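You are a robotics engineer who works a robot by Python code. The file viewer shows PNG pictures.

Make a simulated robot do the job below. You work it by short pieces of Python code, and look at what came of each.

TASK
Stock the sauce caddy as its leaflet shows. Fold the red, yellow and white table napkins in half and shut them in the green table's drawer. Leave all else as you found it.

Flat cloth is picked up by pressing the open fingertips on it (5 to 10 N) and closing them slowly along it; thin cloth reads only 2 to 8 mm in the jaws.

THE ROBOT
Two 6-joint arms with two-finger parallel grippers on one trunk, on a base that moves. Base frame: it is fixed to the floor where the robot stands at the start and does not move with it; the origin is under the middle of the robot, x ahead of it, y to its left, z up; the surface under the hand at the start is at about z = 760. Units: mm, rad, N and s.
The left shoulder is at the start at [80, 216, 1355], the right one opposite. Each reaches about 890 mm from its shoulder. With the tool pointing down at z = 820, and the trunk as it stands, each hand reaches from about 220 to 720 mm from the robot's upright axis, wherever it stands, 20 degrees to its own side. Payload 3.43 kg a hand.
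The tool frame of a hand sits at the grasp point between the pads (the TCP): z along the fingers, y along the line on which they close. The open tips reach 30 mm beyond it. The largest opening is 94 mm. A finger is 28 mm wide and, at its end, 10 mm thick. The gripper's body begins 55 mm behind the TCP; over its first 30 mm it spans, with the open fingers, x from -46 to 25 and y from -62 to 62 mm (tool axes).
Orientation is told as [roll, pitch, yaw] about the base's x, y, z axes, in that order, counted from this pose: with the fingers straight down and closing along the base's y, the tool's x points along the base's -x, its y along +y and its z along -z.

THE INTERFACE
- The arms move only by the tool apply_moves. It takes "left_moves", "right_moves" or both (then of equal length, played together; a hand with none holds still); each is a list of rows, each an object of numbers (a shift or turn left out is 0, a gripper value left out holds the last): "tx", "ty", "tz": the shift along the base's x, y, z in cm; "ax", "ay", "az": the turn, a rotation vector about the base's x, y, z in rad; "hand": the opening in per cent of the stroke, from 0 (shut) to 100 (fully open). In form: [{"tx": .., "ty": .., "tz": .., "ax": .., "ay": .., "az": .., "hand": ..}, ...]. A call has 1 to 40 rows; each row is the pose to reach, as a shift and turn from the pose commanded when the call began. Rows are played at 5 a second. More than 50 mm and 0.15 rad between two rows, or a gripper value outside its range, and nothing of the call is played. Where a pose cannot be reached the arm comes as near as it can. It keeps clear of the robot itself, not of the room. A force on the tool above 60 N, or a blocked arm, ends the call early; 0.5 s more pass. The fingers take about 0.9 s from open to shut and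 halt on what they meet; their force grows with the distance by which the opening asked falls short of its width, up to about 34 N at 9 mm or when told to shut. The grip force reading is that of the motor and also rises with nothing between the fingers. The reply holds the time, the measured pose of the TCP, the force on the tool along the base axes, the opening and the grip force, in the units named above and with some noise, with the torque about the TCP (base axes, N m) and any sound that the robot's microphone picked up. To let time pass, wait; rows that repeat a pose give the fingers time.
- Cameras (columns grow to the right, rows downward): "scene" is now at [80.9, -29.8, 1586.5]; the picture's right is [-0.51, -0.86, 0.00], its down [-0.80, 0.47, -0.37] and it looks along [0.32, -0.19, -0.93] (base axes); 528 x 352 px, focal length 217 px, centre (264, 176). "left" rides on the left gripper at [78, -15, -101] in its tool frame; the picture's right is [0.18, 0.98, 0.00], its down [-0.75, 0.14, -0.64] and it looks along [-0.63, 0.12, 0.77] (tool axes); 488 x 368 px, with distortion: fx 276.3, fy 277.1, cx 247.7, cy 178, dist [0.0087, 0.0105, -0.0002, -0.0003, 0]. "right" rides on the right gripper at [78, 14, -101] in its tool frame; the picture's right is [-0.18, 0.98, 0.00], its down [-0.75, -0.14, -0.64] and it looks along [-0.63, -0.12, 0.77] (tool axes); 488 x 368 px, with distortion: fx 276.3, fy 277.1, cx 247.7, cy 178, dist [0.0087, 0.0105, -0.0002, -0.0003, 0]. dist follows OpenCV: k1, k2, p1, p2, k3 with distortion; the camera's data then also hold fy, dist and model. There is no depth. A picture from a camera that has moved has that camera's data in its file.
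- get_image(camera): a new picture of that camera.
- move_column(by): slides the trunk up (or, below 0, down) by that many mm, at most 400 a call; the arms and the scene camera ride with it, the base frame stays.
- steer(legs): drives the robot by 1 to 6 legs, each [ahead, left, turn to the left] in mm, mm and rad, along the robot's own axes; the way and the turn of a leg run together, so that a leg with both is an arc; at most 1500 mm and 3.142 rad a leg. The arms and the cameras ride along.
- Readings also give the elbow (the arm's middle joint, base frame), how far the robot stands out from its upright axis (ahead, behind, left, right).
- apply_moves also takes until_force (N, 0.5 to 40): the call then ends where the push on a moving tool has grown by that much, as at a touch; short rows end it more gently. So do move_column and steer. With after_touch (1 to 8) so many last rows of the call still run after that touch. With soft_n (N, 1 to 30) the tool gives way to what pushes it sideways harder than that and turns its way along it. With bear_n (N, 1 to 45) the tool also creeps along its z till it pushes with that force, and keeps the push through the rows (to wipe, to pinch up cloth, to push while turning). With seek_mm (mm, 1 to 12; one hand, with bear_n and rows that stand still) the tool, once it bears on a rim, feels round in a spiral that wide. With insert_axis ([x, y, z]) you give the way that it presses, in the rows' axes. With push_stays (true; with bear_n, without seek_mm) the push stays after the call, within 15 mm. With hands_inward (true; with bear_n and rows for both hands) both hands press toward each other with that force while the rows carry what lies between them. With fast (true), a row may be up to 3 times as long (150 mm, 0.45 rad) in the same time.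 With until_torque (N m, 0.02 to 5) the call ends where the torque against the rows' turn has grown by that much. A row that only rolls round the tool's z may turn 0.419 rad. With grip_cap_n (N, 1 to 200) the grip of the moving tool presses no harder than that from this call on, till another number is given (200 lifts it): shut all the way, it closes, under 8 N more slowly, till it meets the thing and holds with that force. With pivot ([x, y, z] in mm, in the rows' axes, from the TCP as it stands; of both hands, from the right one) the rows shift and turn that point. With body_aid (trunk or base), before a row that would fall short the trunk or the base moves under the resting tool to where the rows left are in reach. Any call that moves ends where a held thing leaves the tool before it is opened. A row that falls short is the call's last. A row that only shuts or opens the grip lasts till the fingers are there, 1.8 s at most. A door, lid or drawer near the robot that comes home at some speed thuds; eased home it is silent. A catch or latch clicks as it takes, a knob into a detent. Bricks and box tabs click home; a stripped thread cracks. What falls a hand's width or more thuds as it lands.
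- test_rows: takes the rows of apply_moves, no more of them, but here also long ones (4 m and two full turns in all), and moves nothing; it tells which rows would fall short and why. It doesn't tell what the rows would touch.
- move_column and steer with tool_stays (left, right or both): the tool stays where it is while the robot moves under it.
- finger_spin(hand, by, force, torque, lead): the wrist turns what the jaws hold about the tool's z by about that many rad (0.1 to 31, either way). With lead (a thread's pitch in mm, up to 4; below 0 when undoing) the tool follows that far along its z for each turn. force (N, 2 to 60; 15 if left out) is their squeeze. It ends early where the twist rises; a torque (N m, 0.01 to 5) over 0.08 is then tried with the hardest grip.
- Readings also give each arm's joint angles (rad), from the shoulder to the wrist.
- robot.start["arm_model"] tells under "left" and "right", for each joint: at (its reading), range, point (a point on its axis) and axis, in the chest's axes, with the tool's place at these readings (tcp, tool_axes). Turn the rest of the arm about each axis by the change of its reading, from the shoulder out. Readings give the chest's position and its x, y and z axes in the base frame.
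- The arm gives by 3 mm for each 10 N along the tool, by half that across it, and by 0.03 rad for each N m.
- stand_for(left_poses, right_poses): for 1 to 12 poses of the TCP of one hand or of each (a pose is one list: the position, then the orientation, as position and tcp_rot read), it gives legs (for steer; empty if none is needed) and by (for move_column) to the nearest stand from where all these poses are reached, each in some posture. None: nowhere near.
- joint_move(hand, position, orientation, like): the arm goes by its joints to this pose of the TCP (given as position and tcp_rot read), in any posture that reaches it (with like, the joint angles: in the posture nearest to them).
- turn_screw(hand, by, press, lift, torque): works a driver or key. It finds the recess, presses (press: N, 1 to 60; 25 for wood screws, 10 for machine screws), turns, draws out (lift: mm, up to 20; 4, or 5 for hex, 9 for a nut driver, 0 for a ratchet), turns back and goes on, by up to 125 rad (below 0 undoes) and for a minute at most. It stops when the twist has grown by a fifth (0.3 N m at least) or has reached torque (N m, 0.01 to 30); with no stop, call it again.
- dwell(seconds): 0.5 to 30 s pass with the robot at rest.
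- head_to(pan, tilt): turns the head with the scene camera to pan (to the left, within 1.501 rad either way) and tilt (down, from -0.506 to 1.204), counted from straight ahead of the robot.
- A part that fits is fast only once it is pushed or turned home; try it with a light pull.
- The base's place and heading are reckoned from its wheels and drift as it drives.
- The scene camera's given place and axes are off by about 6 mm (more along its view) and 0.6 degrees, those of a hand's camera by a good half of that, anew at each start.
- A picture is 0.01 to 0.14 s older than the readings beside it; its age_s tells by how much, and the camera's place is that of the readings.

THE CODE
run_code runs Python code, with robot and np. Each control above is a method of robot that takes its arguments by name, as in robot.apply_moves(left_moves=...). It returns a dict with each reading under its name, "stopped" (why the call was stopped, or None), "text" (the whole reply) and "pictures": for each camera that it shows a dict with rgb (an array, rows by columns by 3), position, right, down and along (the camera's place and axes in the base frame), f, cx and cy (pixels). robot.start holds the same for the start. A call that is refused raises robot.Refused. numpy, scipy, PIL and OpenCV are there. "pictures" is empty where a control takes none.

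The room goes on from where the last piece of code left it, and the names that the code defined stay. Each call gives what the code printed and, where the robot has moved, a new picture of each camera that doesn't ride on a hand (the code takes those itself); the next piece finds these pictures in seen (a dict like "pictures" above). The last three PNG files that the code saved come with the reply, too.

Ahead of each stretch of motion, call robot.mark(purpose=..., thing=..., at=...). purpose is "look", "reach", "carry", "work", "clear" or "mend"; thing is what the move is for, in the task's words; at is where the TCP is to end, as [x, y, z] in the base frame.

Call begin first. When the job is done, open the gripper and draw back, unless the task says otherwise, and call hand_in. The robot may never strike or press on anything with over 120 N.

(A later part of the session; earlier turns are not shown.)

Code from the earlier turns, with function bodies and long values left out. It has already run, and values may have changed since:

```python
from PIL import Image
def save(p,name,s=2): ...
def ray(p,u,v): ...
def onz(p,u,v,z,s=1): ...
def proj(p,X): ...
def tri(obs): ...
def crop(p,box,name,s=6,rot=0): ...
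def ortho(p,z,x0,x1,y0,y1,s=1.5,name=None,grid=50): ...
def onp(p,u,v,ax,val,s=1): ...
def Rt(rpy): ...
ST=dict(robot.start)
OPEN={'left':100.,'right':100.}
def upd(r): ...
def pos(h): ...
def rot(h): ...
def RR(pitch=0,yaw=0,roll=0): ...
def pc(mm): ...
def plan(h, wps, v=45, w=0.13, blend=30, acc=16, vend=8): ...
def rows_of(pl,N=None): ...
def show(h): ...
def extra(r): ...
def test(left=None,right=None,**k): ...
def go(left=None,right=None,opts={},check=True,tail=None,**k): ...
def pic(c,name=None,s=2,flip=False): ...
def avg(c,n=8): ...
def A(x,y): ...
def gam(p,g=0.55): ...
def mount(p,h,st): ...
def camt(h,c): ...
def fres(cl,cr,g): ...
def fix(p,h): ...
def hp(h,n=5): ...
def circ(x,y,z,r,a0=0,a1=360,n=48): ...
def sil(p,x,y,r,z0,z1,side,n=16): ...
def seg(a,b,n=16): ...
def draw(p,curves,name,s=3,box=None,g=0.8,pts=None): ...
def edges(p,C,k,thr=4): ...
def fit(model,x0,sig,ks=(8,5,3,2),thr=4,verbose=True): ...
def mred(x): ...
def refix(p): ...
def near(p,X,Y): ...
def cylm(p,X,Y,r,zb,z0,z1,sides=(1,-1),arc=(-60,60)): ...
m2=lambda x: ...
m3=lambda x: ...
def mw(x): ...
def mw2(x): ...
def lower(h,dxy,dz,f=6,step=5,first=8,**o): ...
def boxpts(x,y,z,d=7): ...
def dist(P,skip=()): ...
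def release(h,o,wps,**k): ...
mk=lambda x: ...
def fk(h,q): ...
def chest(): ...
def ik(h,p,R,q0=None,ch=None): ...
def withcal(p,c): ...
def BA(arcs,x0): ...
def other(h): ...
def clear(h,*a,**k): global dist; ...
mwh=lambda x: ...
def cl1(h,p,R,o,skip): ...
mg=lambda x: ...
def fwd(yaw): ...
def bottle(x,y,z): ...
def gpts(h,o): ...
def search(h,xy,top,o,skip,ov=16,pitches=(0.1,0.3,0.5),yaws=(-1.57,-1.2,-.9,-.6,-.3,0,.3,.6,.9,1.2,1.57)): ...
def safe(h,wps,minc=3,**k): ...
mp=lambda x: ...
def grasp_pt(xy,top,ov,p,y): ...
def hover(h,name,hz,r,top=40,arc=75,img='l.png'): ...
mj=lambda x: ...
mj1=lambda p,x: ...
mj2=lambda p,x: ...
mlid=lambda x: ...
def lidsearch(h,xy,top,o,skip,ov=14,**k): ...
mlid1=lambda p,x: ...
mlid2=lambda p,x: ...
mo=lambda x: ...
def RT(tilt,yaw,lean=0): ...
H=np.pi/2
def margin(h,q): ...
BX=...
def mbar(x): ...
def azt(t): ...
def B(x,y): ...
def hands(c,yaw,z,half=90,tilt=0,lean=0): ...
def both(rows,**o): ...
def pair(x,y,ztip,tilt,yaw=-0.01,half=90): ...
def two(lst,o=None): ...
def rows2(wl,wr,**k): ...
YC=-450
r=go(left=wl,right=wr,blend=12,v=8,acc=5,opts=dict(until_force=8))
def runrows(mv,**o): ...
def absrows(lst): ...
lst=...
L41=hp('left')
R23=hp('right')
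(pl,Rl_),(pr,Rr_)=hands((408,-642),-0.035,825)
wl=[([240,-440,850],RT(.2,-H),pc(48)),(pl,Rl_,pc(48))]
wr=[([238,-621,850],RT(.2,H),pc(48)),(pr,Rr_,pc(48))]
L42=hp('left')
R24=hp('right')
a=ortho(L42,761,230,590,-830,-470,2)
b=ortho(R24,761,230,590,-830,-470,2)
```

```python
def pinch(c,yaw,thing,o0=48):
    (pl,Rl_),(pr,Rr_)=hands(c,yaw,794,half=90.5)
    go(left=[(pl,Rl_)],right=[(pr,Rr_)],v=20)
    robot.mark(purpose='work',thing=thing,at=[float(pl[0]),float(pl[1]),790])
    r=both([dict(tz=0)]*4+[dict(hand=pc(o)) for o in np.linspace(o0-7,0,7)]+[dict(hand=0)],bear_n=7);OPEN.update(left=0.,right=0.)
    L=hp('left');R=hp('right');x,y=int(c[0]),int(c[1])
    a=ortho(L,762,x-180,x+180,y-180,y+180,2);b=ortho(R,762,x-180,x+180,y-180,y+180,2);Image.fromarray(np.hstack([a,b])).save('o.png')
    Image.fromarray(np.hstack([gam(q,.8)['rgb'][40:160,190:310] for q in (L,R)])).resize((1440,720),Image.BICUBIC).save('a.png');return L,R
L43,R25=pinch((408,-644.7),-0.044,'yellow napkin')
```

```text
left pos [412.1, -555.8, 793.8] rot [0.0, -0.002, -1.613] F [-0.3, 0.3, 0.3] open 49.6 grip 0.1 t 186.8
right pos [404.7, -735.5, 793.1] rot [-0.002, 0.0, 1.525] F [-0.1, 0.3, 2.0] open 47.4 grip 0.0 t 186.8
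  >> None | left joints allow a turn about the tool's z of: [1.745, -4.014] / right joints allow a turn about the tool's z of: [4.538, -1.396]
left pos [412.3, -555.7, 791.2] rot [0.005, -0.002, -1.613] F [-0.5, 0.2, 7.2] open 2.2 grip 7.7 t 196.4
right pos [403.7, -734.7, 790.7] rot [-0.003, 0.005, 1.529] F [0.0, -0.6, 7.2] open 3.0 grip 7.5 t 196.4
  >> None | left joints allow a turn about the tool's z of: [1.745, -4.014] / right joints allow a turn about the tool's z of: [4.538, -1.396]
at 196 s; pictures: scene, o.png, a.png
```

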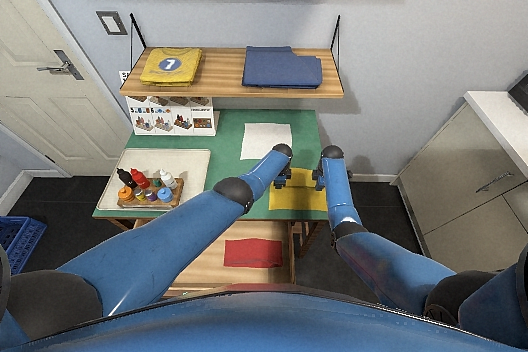

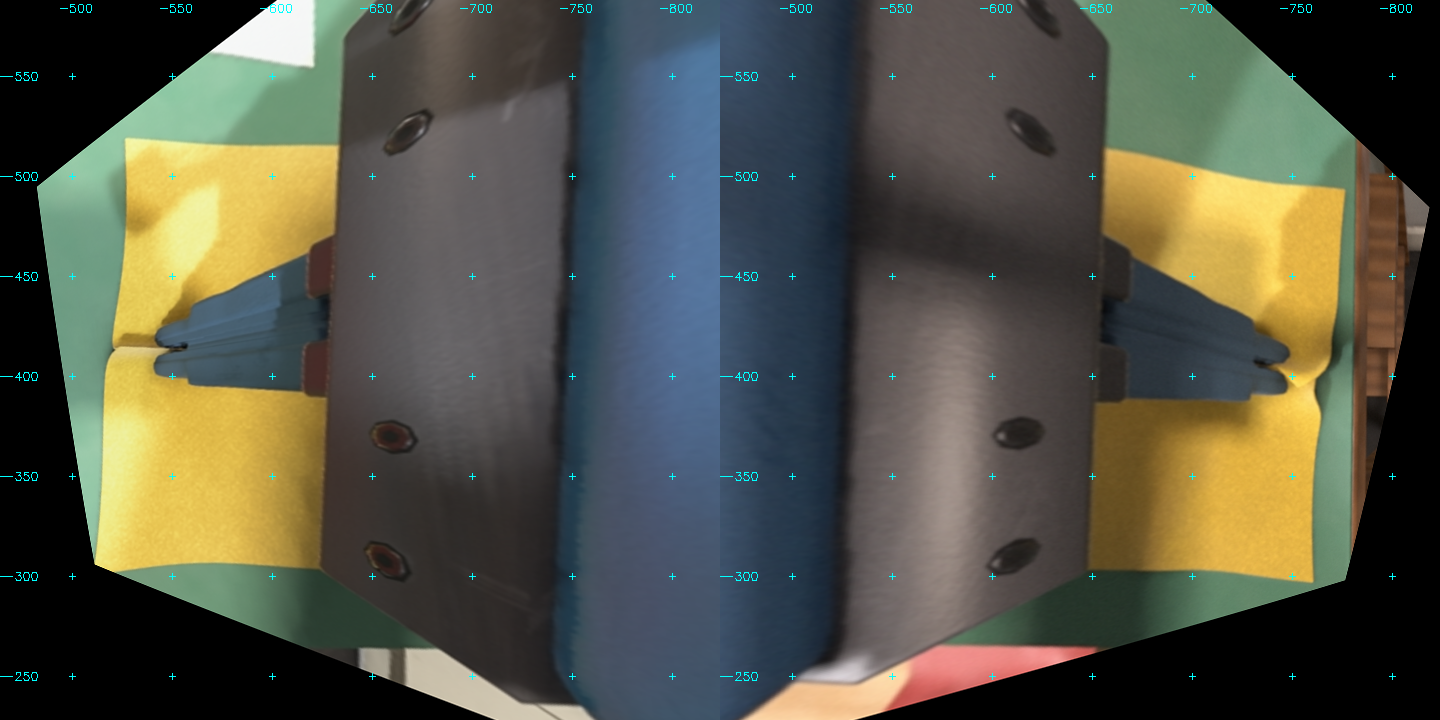

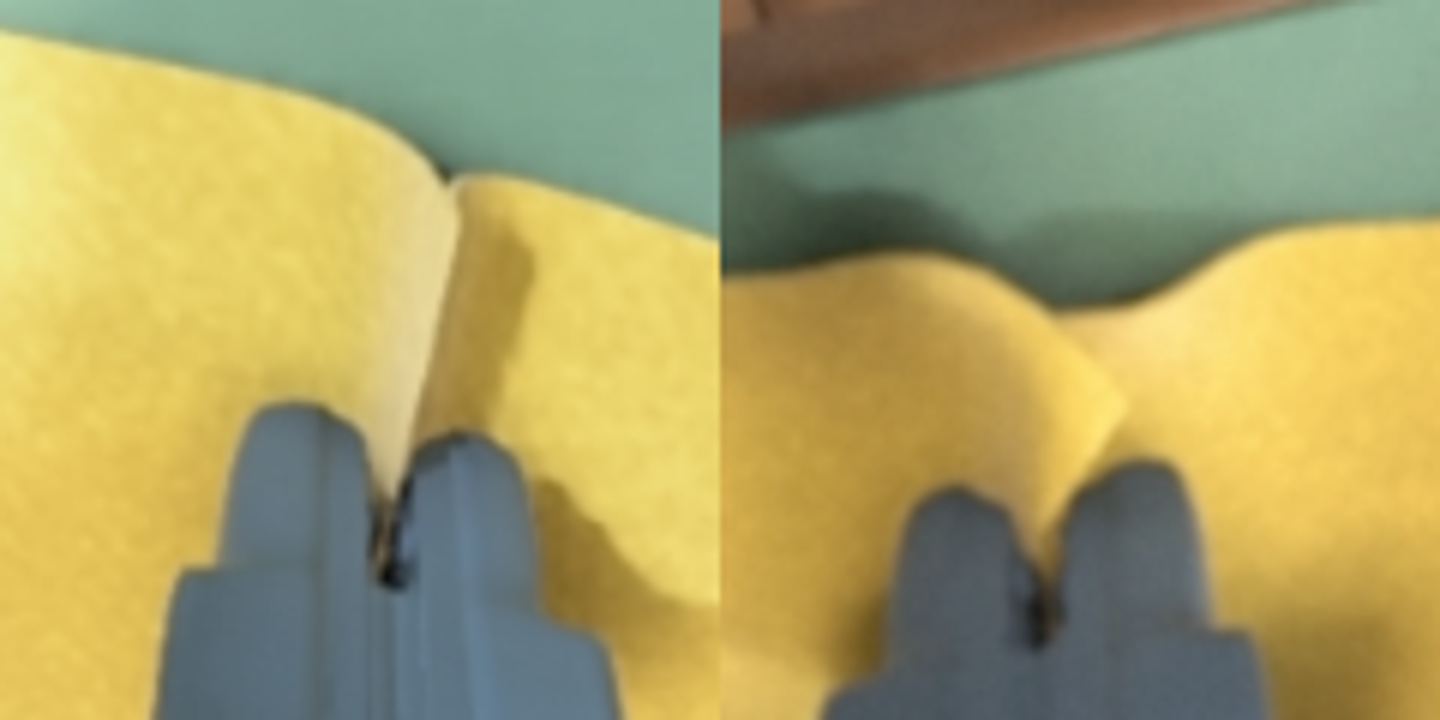

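```python
print(r['text'] if False else '')
robot.mark(purpose='carry',thing='yellow napkin',at=[116,YC+90,686])
r=both([dict(hand=0,tz=0.1),dict(hand=0,tz=0.3),dict(hand=0,tz=0.7),dict(hand=0,tz=1.3),dict(hand=0,tz=2.0)],grip_cap_n=200)
L44=hp('left');R26=hp('right')
Image.fromarray(np.hstack([gam(q,.8)['rgb'][0:240,40:460] for q in (L44,R26)])).resize((1680,480),Image.BICUBIC).save('a.png')
Image.fromarray(np.hstack([gam(q,.8)['rgb'][40:160,190:310] for q in (L44,R26)])).resize((1440,720),Image.BICUBIC).save('b.png')
```

```text
left pos [412.4, -555.2, 809.0] rot [0.004, -0.003, -1.613] F [-0.8, -1.6, 0.3] open 2.2 grip 8.3 t 198.0
right pos [404.4, -734.8, 806.6] rot [-0.002, 0.003, 1.527] F [-1.7, 2.4, -1.3] open 2.3 grip 4.6 t 198.0
  >> None | left joints allow a turn about the tool's z of: [1.745, -4.014] / right joints allow a turn about the tool's z of: [4.538, -1.396]
at 198 s; pictures: scene, a.png, b.png
```

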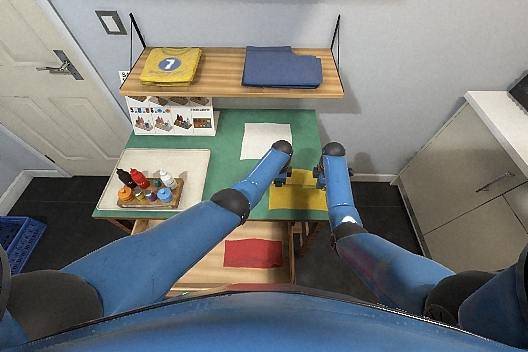

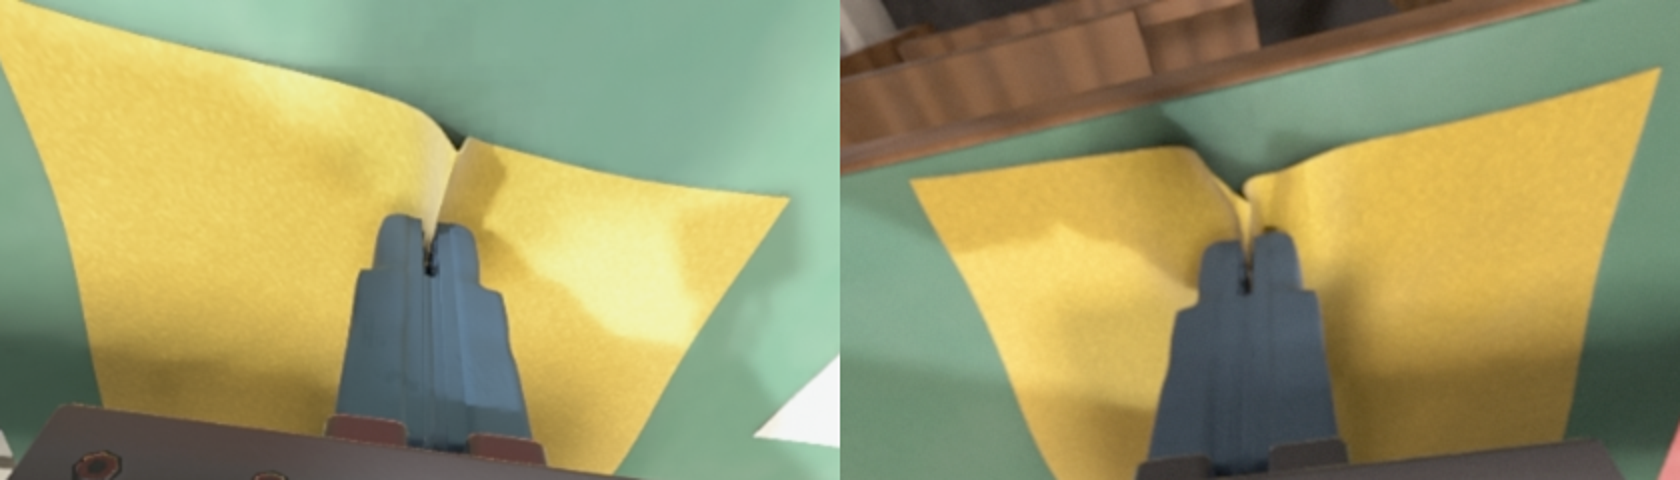

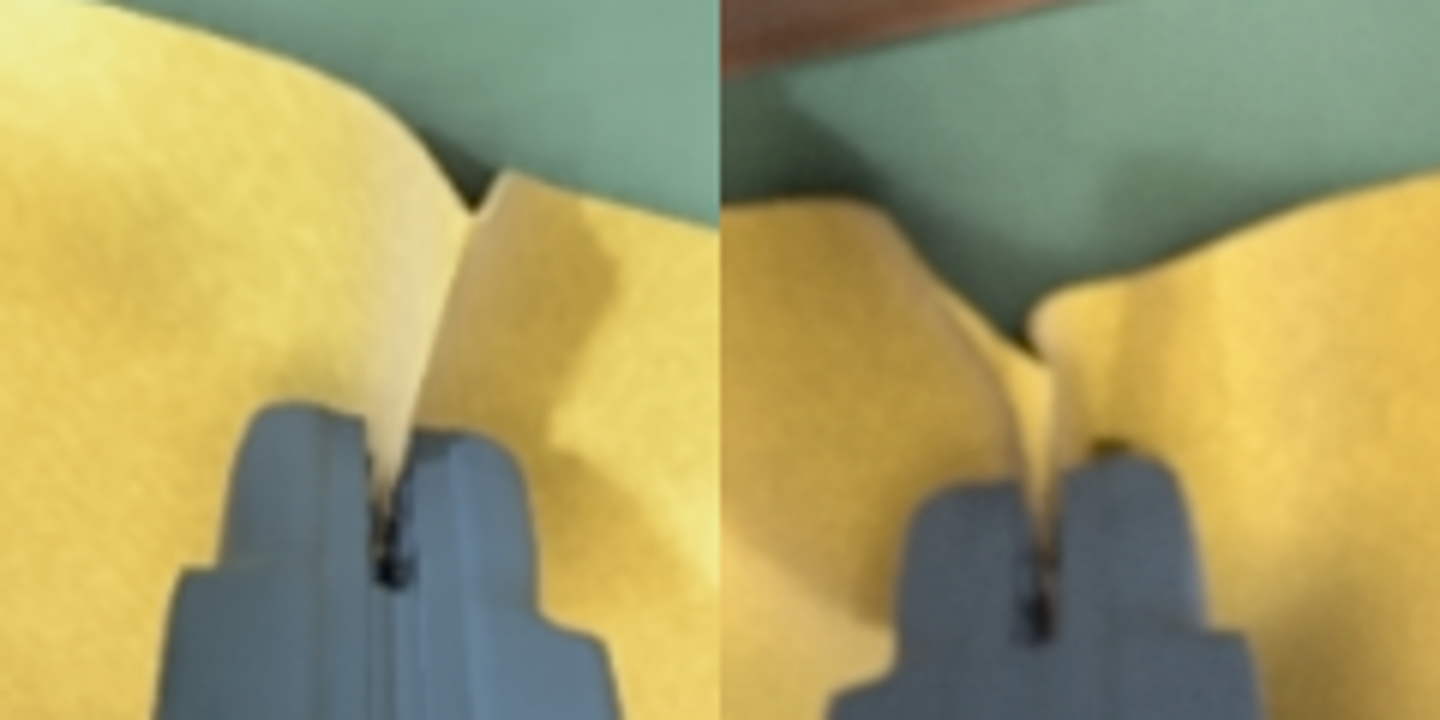

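```python
wl,wr=two([(405,-640,840,.08,None,dict(yaw=-.044,half=90)),(385,-600,884,.22,None,dict(yaw=-.035,half=90))])
r=go(left=wl,right=wr,blend=30,v=20,acc=6)
L45=hp('left');R27=hp('right')
save(gam(L45,.8),'l.png',2);save(gam(R27,.8),'r.png',2)
```

```text
left pos [381.3, -509.7, 913.5] rot [0.215, 0.007, -1.607] F [-1.6, -1.4, -0.6] open 2.2 grip 8.0 t 200.1
right pos [374.6, -689.3, 913.4] rot [-0.218, -0.002, 1.534] F [-0.7, 2.1, -1.2] open 2.3 grip 4.6 t 200.1
  >> None | left joints allow a turn about the tool's z of: [1.745, -4.014] / right joints allow a turn about the tool's z of: [4.363, -1.396]
at 201 s; pictures: scene, l.png, r.png
```

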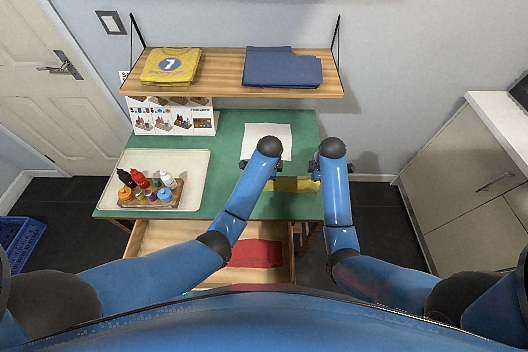

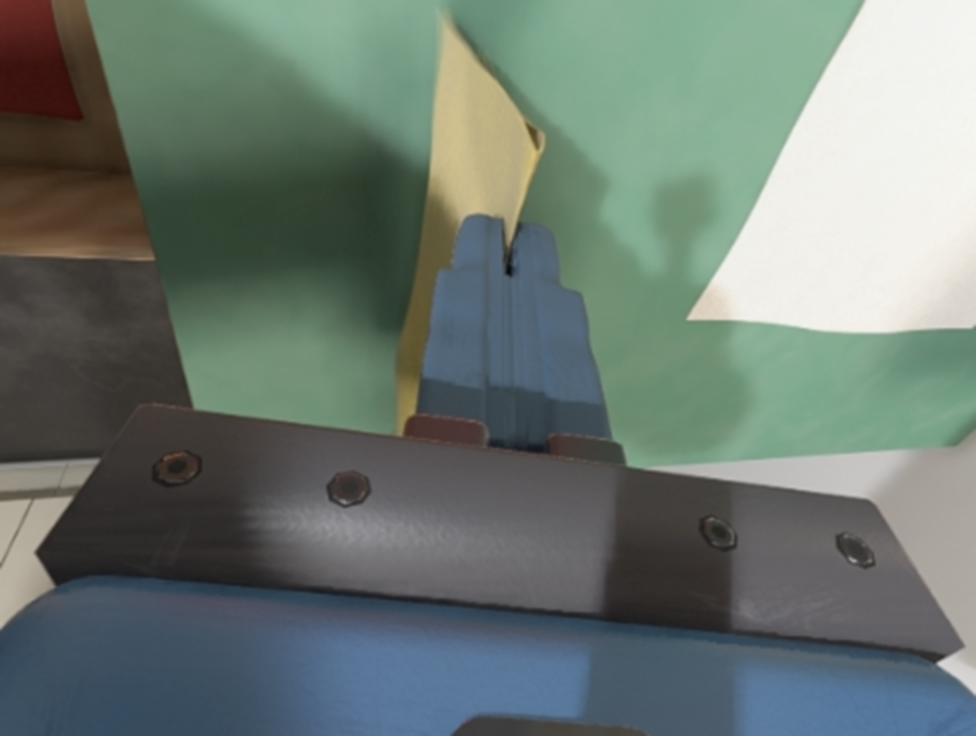

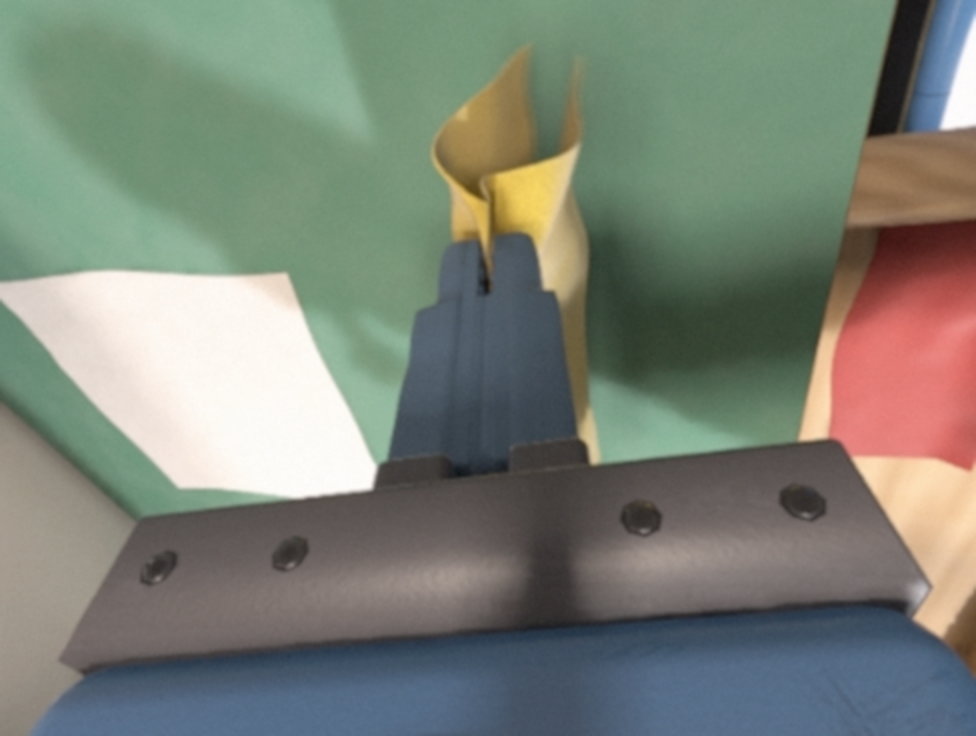

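```python
wl,wr=two([(212,YC-10,888,.45),(220,YC,800,.43),(236,YC,760,.43)])
clear('right',wr,blend=[35,15])
r=go(left=wl,right=wr,blend=[35,15],v=24,acc=6)
assert not r['stopped']
wl,wr=two([(122,YC,663,.45)])
r=go(left=wl,right=wr,v=12,acc=5)
L46=hp('left');R28=hp('right');S9=avg('scene',4)
save(gam(L46,.8),'l.png',2);save(gam(R28,.8),'r.png',2);crop(gam(S9,.8),(180,190,350,310),'s.png',6)
```

```text
finger-table 12 at [ 223. -540.  787.]; body-otherhand 15 at [ 273. -609.  914.]
left pos [224.5, -360.4, 786.1] rot [0.431, 0.0, -1.585] F [-0.9, -2.0, 1.2] open 2.2 grip 7.6 t 205.0
right pos [223.1, -540.6, 787.2] rot [-0.433, 0.0, 1.562] F [-1.4, 1.7, 1.7] open 2.3 grip 4.9 t 205.0
  >> None | left joints allow a turn about the tool's z of: [1.745, -4.189] / right joints allow a turn about the tool's z of: [3.84, -2.094]
left pos [109.5, -359.0, 690.4] rot [0.449, 0.0, -1.58] F [0.4, 0.0, 1.5] open 2.2 grip 8.1 t 208.2
right pos [108.7, -539.5, 690.7] rot [-0.443, 0.0, 1.562] F [-0.7, 0.5, 0.4] open 2.3 grip 5.4 t 208.2
  >> None | left joints allow a turn about the tool's z of: [2.094, -3.665] / right joints allow a turn about the tool's z of: [3.316, -2.618]
at 208 s; pictures: scene, l.png, r.png, s.png
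```

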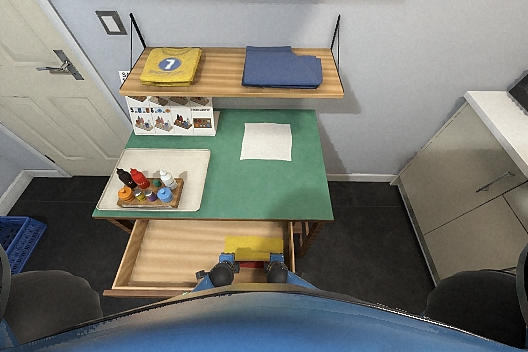

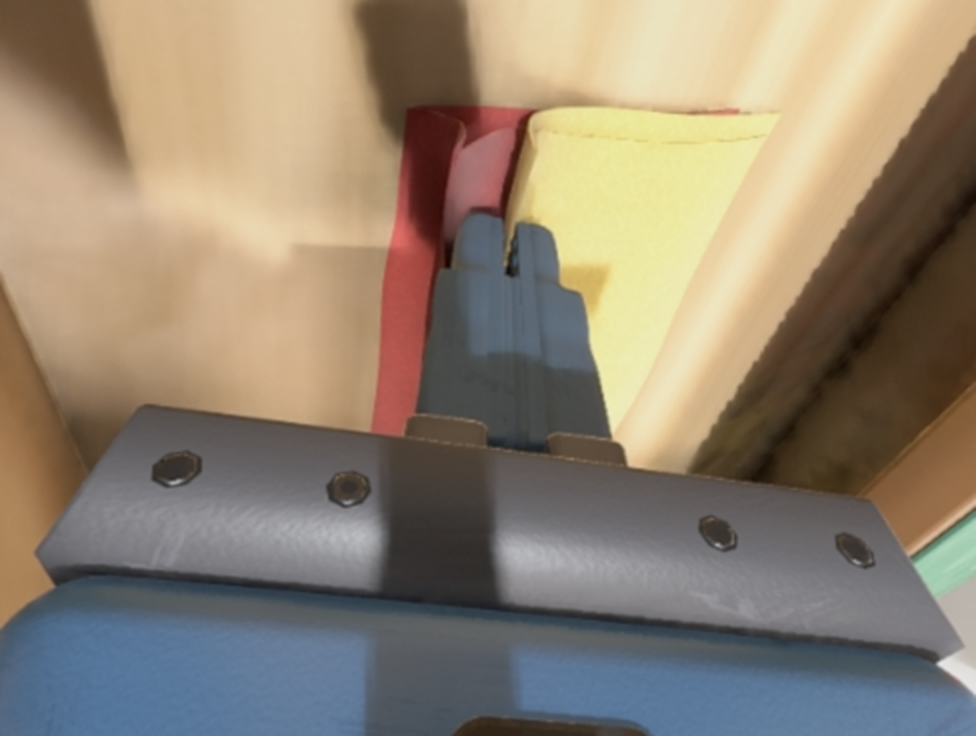

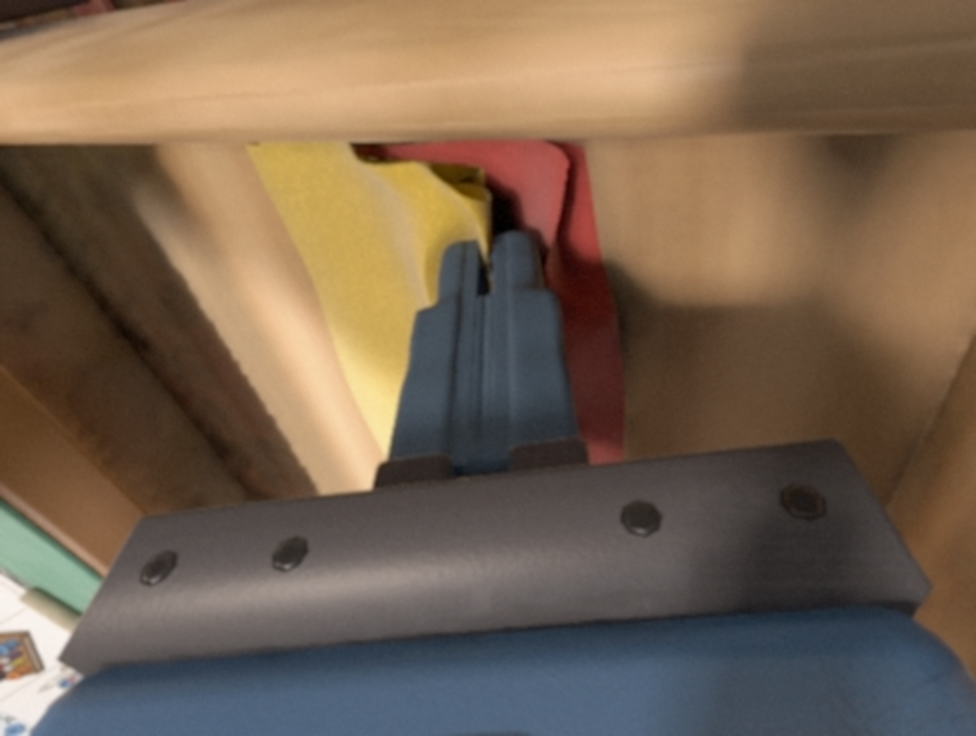

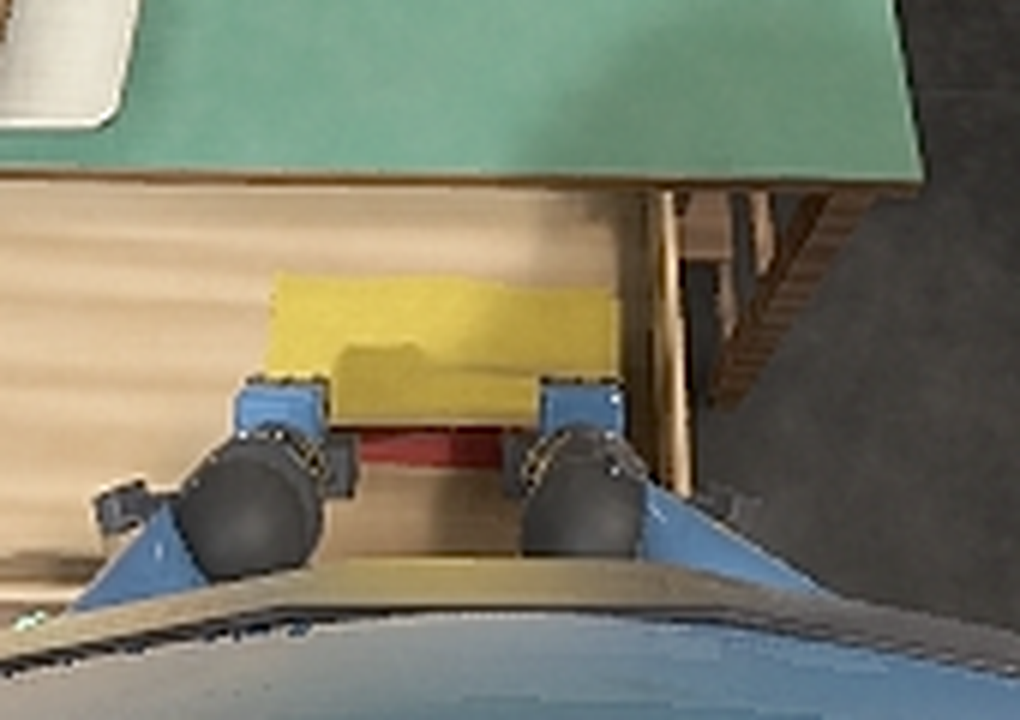

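```python
lst=[(117,YC,662,.44,0),(112,YC,661,.42,0),(109,YC,661,.41,0),(109,YC,661,.41,22),(106,YC,665,.39,22),(102,YC,672,.36,24),(100,YC,686,.33,28),(104,YC,708,.32,34),(114,YC,735,.3,40),(130,YC,762,.3,46),(142,YC,780,.3,50)]
wl,wr=two([q[:4]+(pc(q[4]),) for q in lst]);clear('right',wr,blend=0)
robot.mark(purpose='clear',thing='yellow napkin',at=[133,YC+90,809])
runrows(absrows(lst))
L47=hp('left');R29=hp('right');S9=avg('scene',6)
save(gam(L47,1.3),'l.png',2);save(gam(R29,.9),'r.png',2)
a=ortho(gam(L47,1.3),650,20,300,-620,-280,2.4);b=ortho(R29,650,20,300,-620,-280,2.4);Image.fromarray(np.hstack([a,b])).save('o.png')
```

```text
body-dfront 11 at [  95. -540.  691.]; finger-dfloor 12 at [  96. -540.  689.]; cam-dfront 24 at [  98. -540.  688.]
left pos [134.5, -360.4, 809.4] rot [0.297, 0.002, -1.581] F [0.4, 0.8, 0.4] open 50.2 grip 0.2 t 211.2
right pos [131.6, -540.2, 808.4] rot [-0.305, 0.003, 1.56] F [-0.5, 0.4, -1.1] open 50.3 grip 0.1 t 211.2
  >> None | left joints allow a turn about the tool's z of: [1.745, -4.014] / right joints allow a turn about the tool's z of: [3.665, -2.094]
at 211 s; pictures: scene, l.png, r.png, o.png
```

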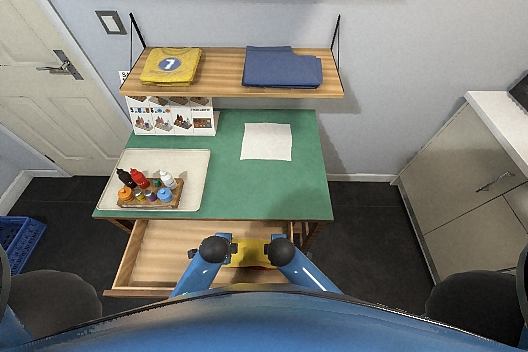

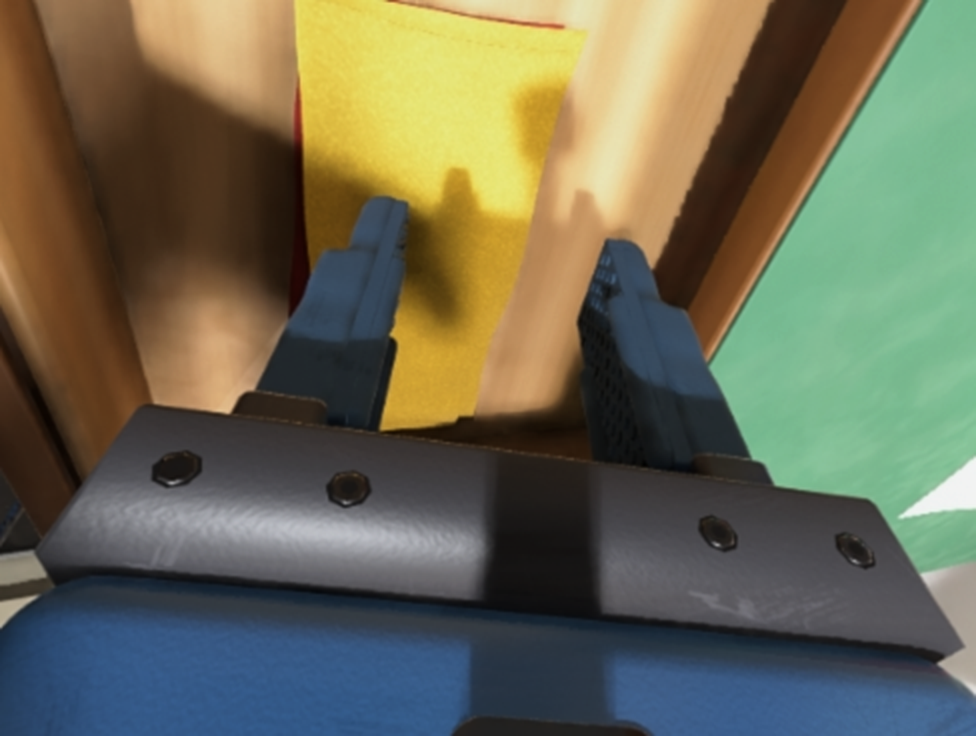

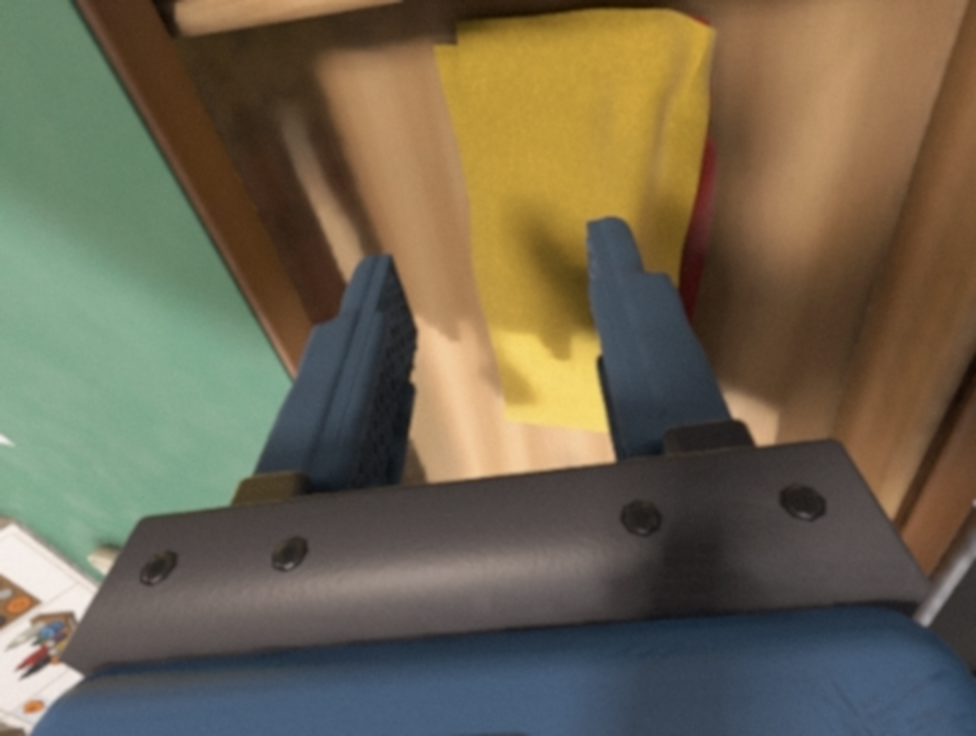

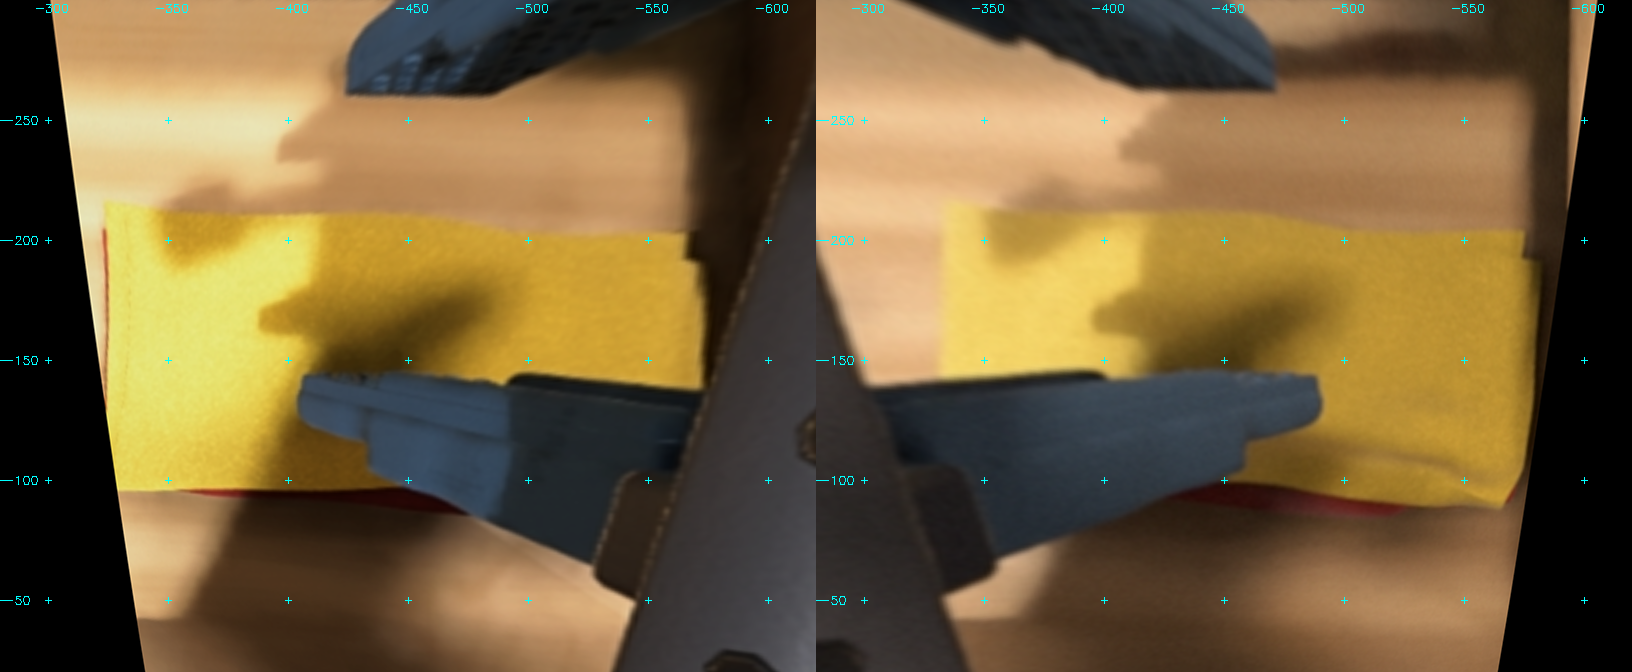

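```python
ortho(S9,761,450,900,-750,-250,2,'o.png')
for tl in(.7,.8,.9):
    lst=[(300,-480,815,.5,0),(570,-500,800,tl,0),(586,-500,761+11*np.sin(tl),tl,0,dict(yaw=-.035,half=88))]
    wl,wr=two(lst);print(tl);test(left=wl,right=wr,blend=40)
    print(ik('left',*wl[-1][:2])[0],ik('right',*wr[-1][:2])[0]);clear('left',wl,blend=40,lim=40)
```

```text
0.7
13 every row is in reach
[-0.24  0.77  0.    0.34 -0.31 -0.44 -1.13] [-0.23  0.68  0.    0.52 -0.34 -0.54 -1.07]
finger-table 1 at [ 570. -411.  791.]
0.8
13 every row is in reach
[-0.25  0.68 -0.    0.47 -0.41 -0.39 -1.04] [-0.24  0.62  0.    0.58 -0.46 -0.46 -0.96]
finger-table 1 at [ 568. -411.  790.]; body-table 32 at [ 568. -411.  790.]
0.9
13 every row is in reach
[-0.26  0.64  0.    0.49 -0.63 -0.29 -0.82] [-0.25  0.58 -0.    0.59 -0.66 -0.37 -0.76]
finger-table 1 at [ 566. -411.  788.]; body-table 24 at [ 566. -411.  788.]
at 211 s; pictures: scene, o.png
```

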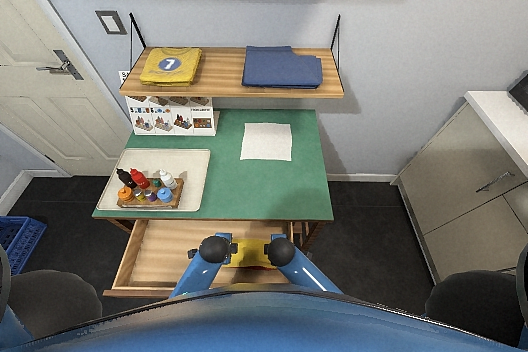

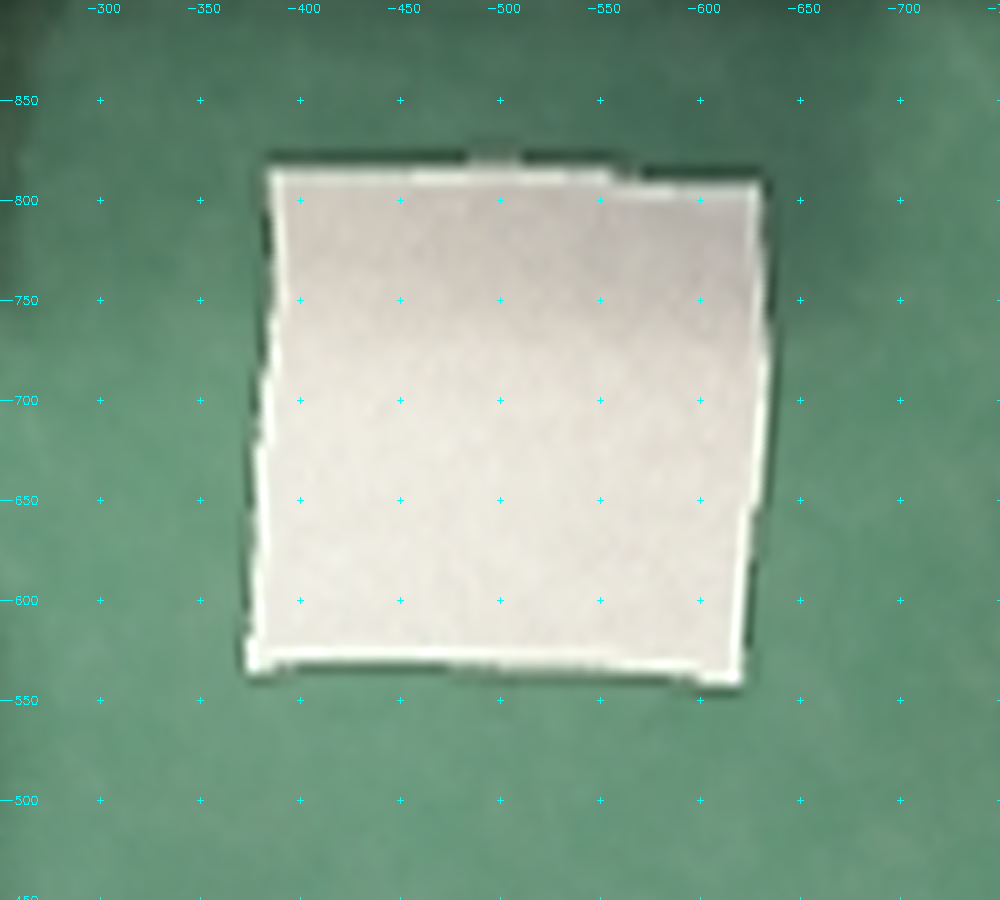

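```python
kw=dict(yaw=-.035,half=88)
wl,wr=two([(300,-480,812,.5,pc(20)),(560,-500,800,.76,0,kw),(590,-500,775,.78,0,kw)])
robot.mark(purpose='reach',thing='white napkin',at=list(map(float,wl[-1][0]-[0,0,8])))
go(left=wl,right=wr,blend=[60,20],v=42)
try:
    r=both([dict(tz=0)]*7,bear_n=5,insert_axis=[0,0,-1])
except robot.Refused as e: print('refused',e)
L48=hp('left');R30=hp('right')
Image.fromarray(np.hstack([gam(q,1.1)['rgb'][0:260] for q in (L48,R30)])).resize((1952,520),Image.BICUBIC).save('a.png')
```

```text
left pos [571.5, -411.7, 796.5] rot [0.784, 0.0, -1.602] F [0.6, -0.3, 1.0] open 0.0 grip 26.0 t 214.4
right pos [565.2, -587.7, 796.6] rot [-0.777, 0.0, 1.536] F [-0.6, -0.2, -0.2] open 0.0 grip 25.5 t 214.4
  >> None | left joints allow a turn about the tool's z of: [1.92, -4.014] / right joints allow a turn about the tool's z of: [4.014, -1.92]
left pos [572.0, -411.8, 788.7] rot [0.785, 0.0, -1.602] F [-0.1, -0.2, 4.3] open 0.0 grip 26.7 t 216.1
right pos [566.1, -587.4, 788.4] rot [-0.782, 0.0, 1.536] F [-0.9, -1.6, 4.3] open 0.0 grip 25.4 t 216.1
  >> None | left joints allow a turn about the tool's z of: [2.094, -3.84] / right joints allow a turn about the tool's z of: [3.84, -2.094]
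at 216 s; pictures: scene, a.png
```

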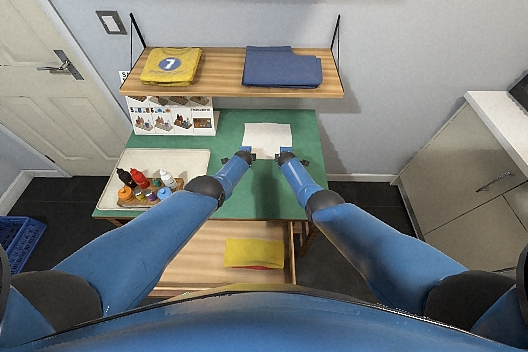

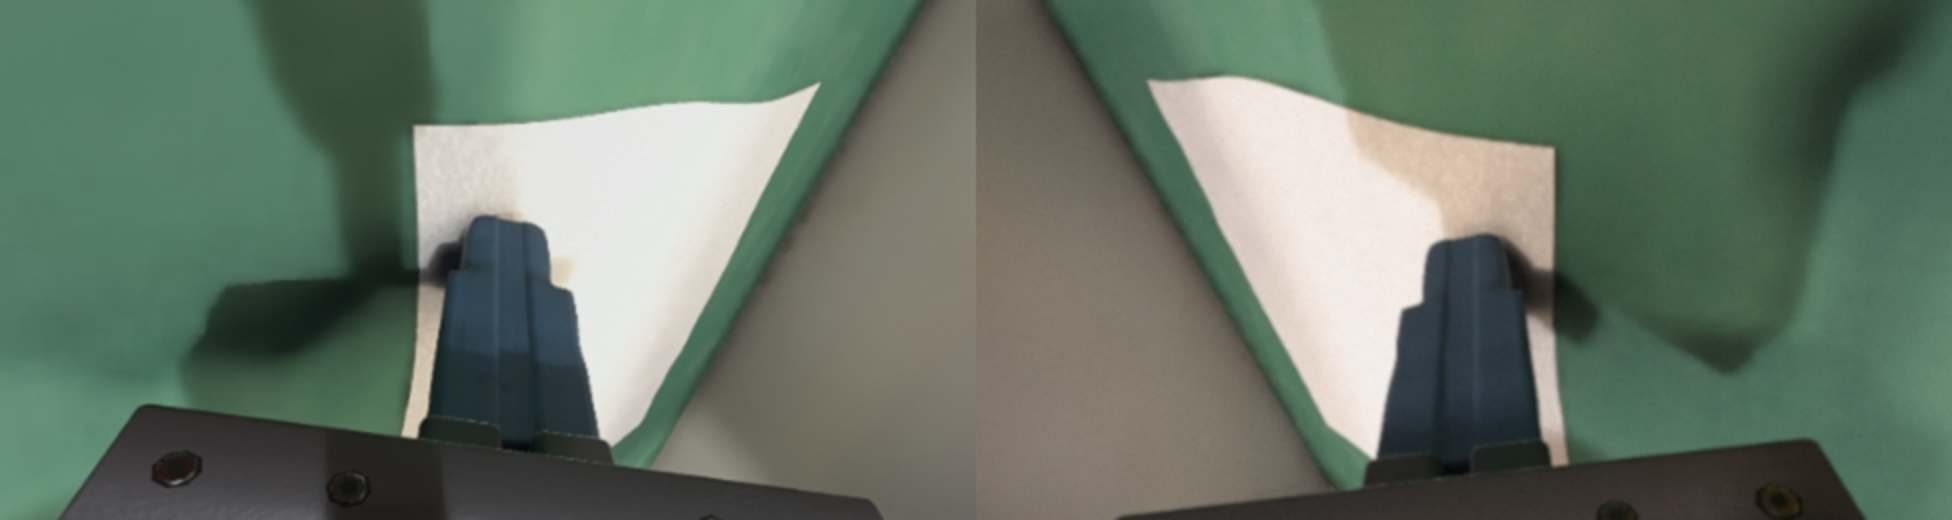

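```python
robot.mark(purpose='work',thing='white napkin',at=[302,-392,789])
s=np.linspace(0,1,21)[1:];s=s*s*(3-2*s)
r=both([dict(tx=float(-27*k),ty=float(2*k)) for k in s],bear_n=6,insert_axis=[0,0,-1])
L49=hp('left');R31=hp('right');S10=avg('scene',4)
a=ortho(L49,761,240,620,-660,-300,2);b=ortho(R31,761,240,620,-660,-300,2);Image.fromarray(np.hstack([a,b])).save('o.png')
```

```text
left pos [303.8, -391.9, 788.1] rot [0.796, -0.002, -1.604] F [3.2, 0.1, 6.1] open 0.0 grip 26.8 t 220.5
right pos [298.6, -566.7, 788.6] rot [-0.792, -0.002, 1.538] F [4.9, -2.4, 6.1] open 0.0 grip 25.1 t 220.5
  >> None | left joints allow a turn about the tool's z of: [1.92, -4.014] / right joints allow a turn about the tool's z of: [3.665, -2.094]
at 220 s; pictures: scene, o.png
```

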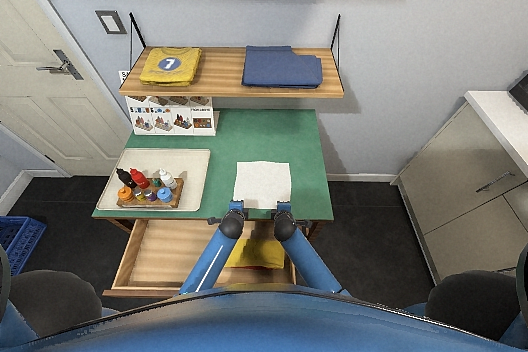

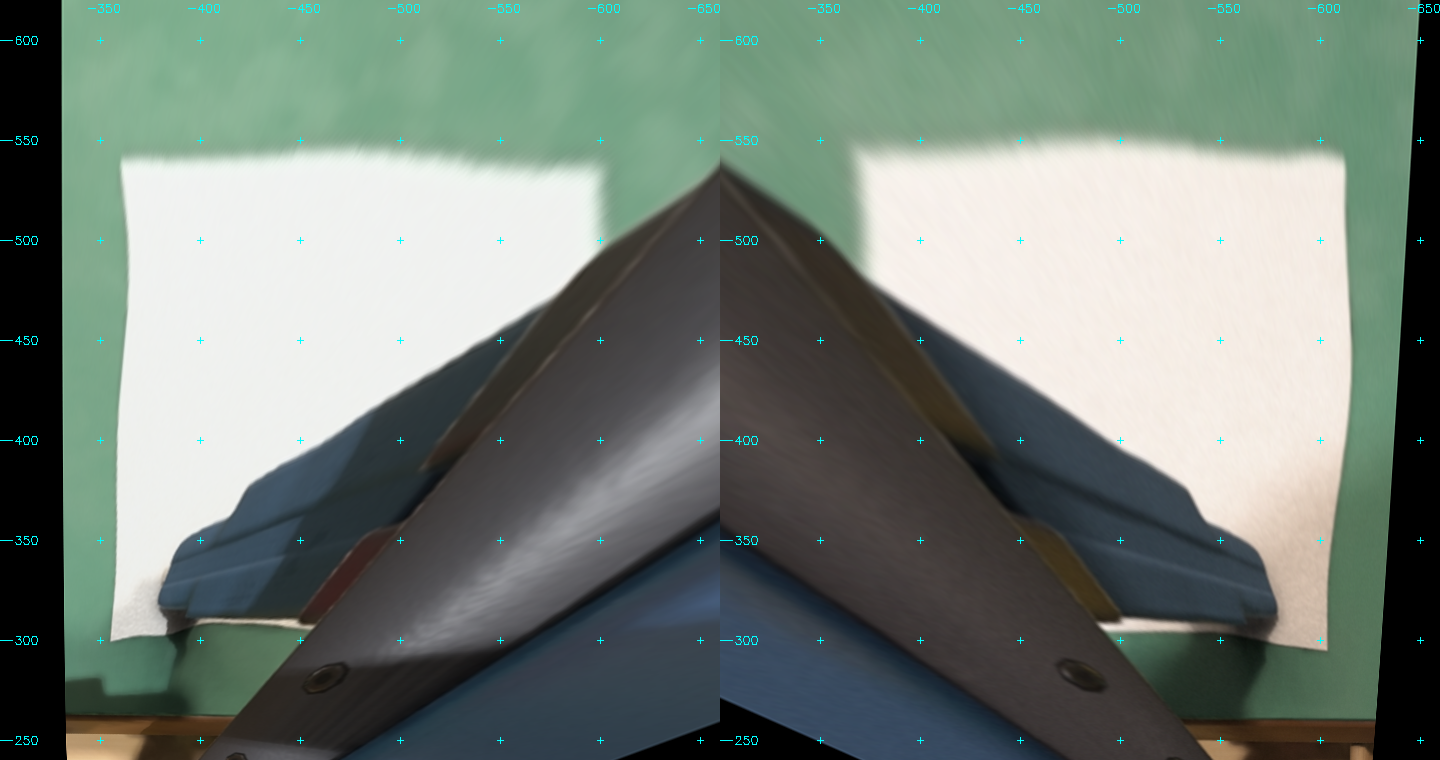

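```python
(pl,Rl_),(pr,Rr_)=hands((423,-487),-0.035,822)
wl=[(pos('left')+[4,0,32],RT(.68,-H-.03),pc(12)),(pl+[-25,0,10],RT(.12,-H-.035),pc(48)),(pl,Rl_,pc(48))]
wr=[(pos('right')+[4,0,32],RT(.68,H-.03),pc(12)),(pr+[-25,0,10],RT(.12,H-.035),pc(48)),(pr,Rr_,pc(48))]
robot.mark(purpose='reach',thing='white napkin',at=[float(pl[0]),float(pl[1]),791])
go(left=wl,right=wr,blend=20,v=40)
L50=hp('left');R32=hp('right')
a=ortho(L50,761,240,600,-670,-310,2);b=ortho(R32,761,240,600,-670,-310,2);Image.fromarray(np.hstack([a,b])).save('o.png')
```

```text
left pos [424.1, -396.2, 819.7] rot [-0.011, -0.005, -1.604] F [-0.6, 0.9, 0.6] open 49.1 grip 0.1 t 222.7
right pos [416.5, -577.4, 818.9] rot [0.016, 0.002, 1.534] F [0.8, -0.9, -1.3] open 46.3 grip 0.0 t 222.7
  >> None | left joints allow a turn about the tool's z of: [1.571, -4.363] / right joints allow a turn about the tool's z of: [4.189, -1.571]
at 223 s; pictures: scene, o.png
```

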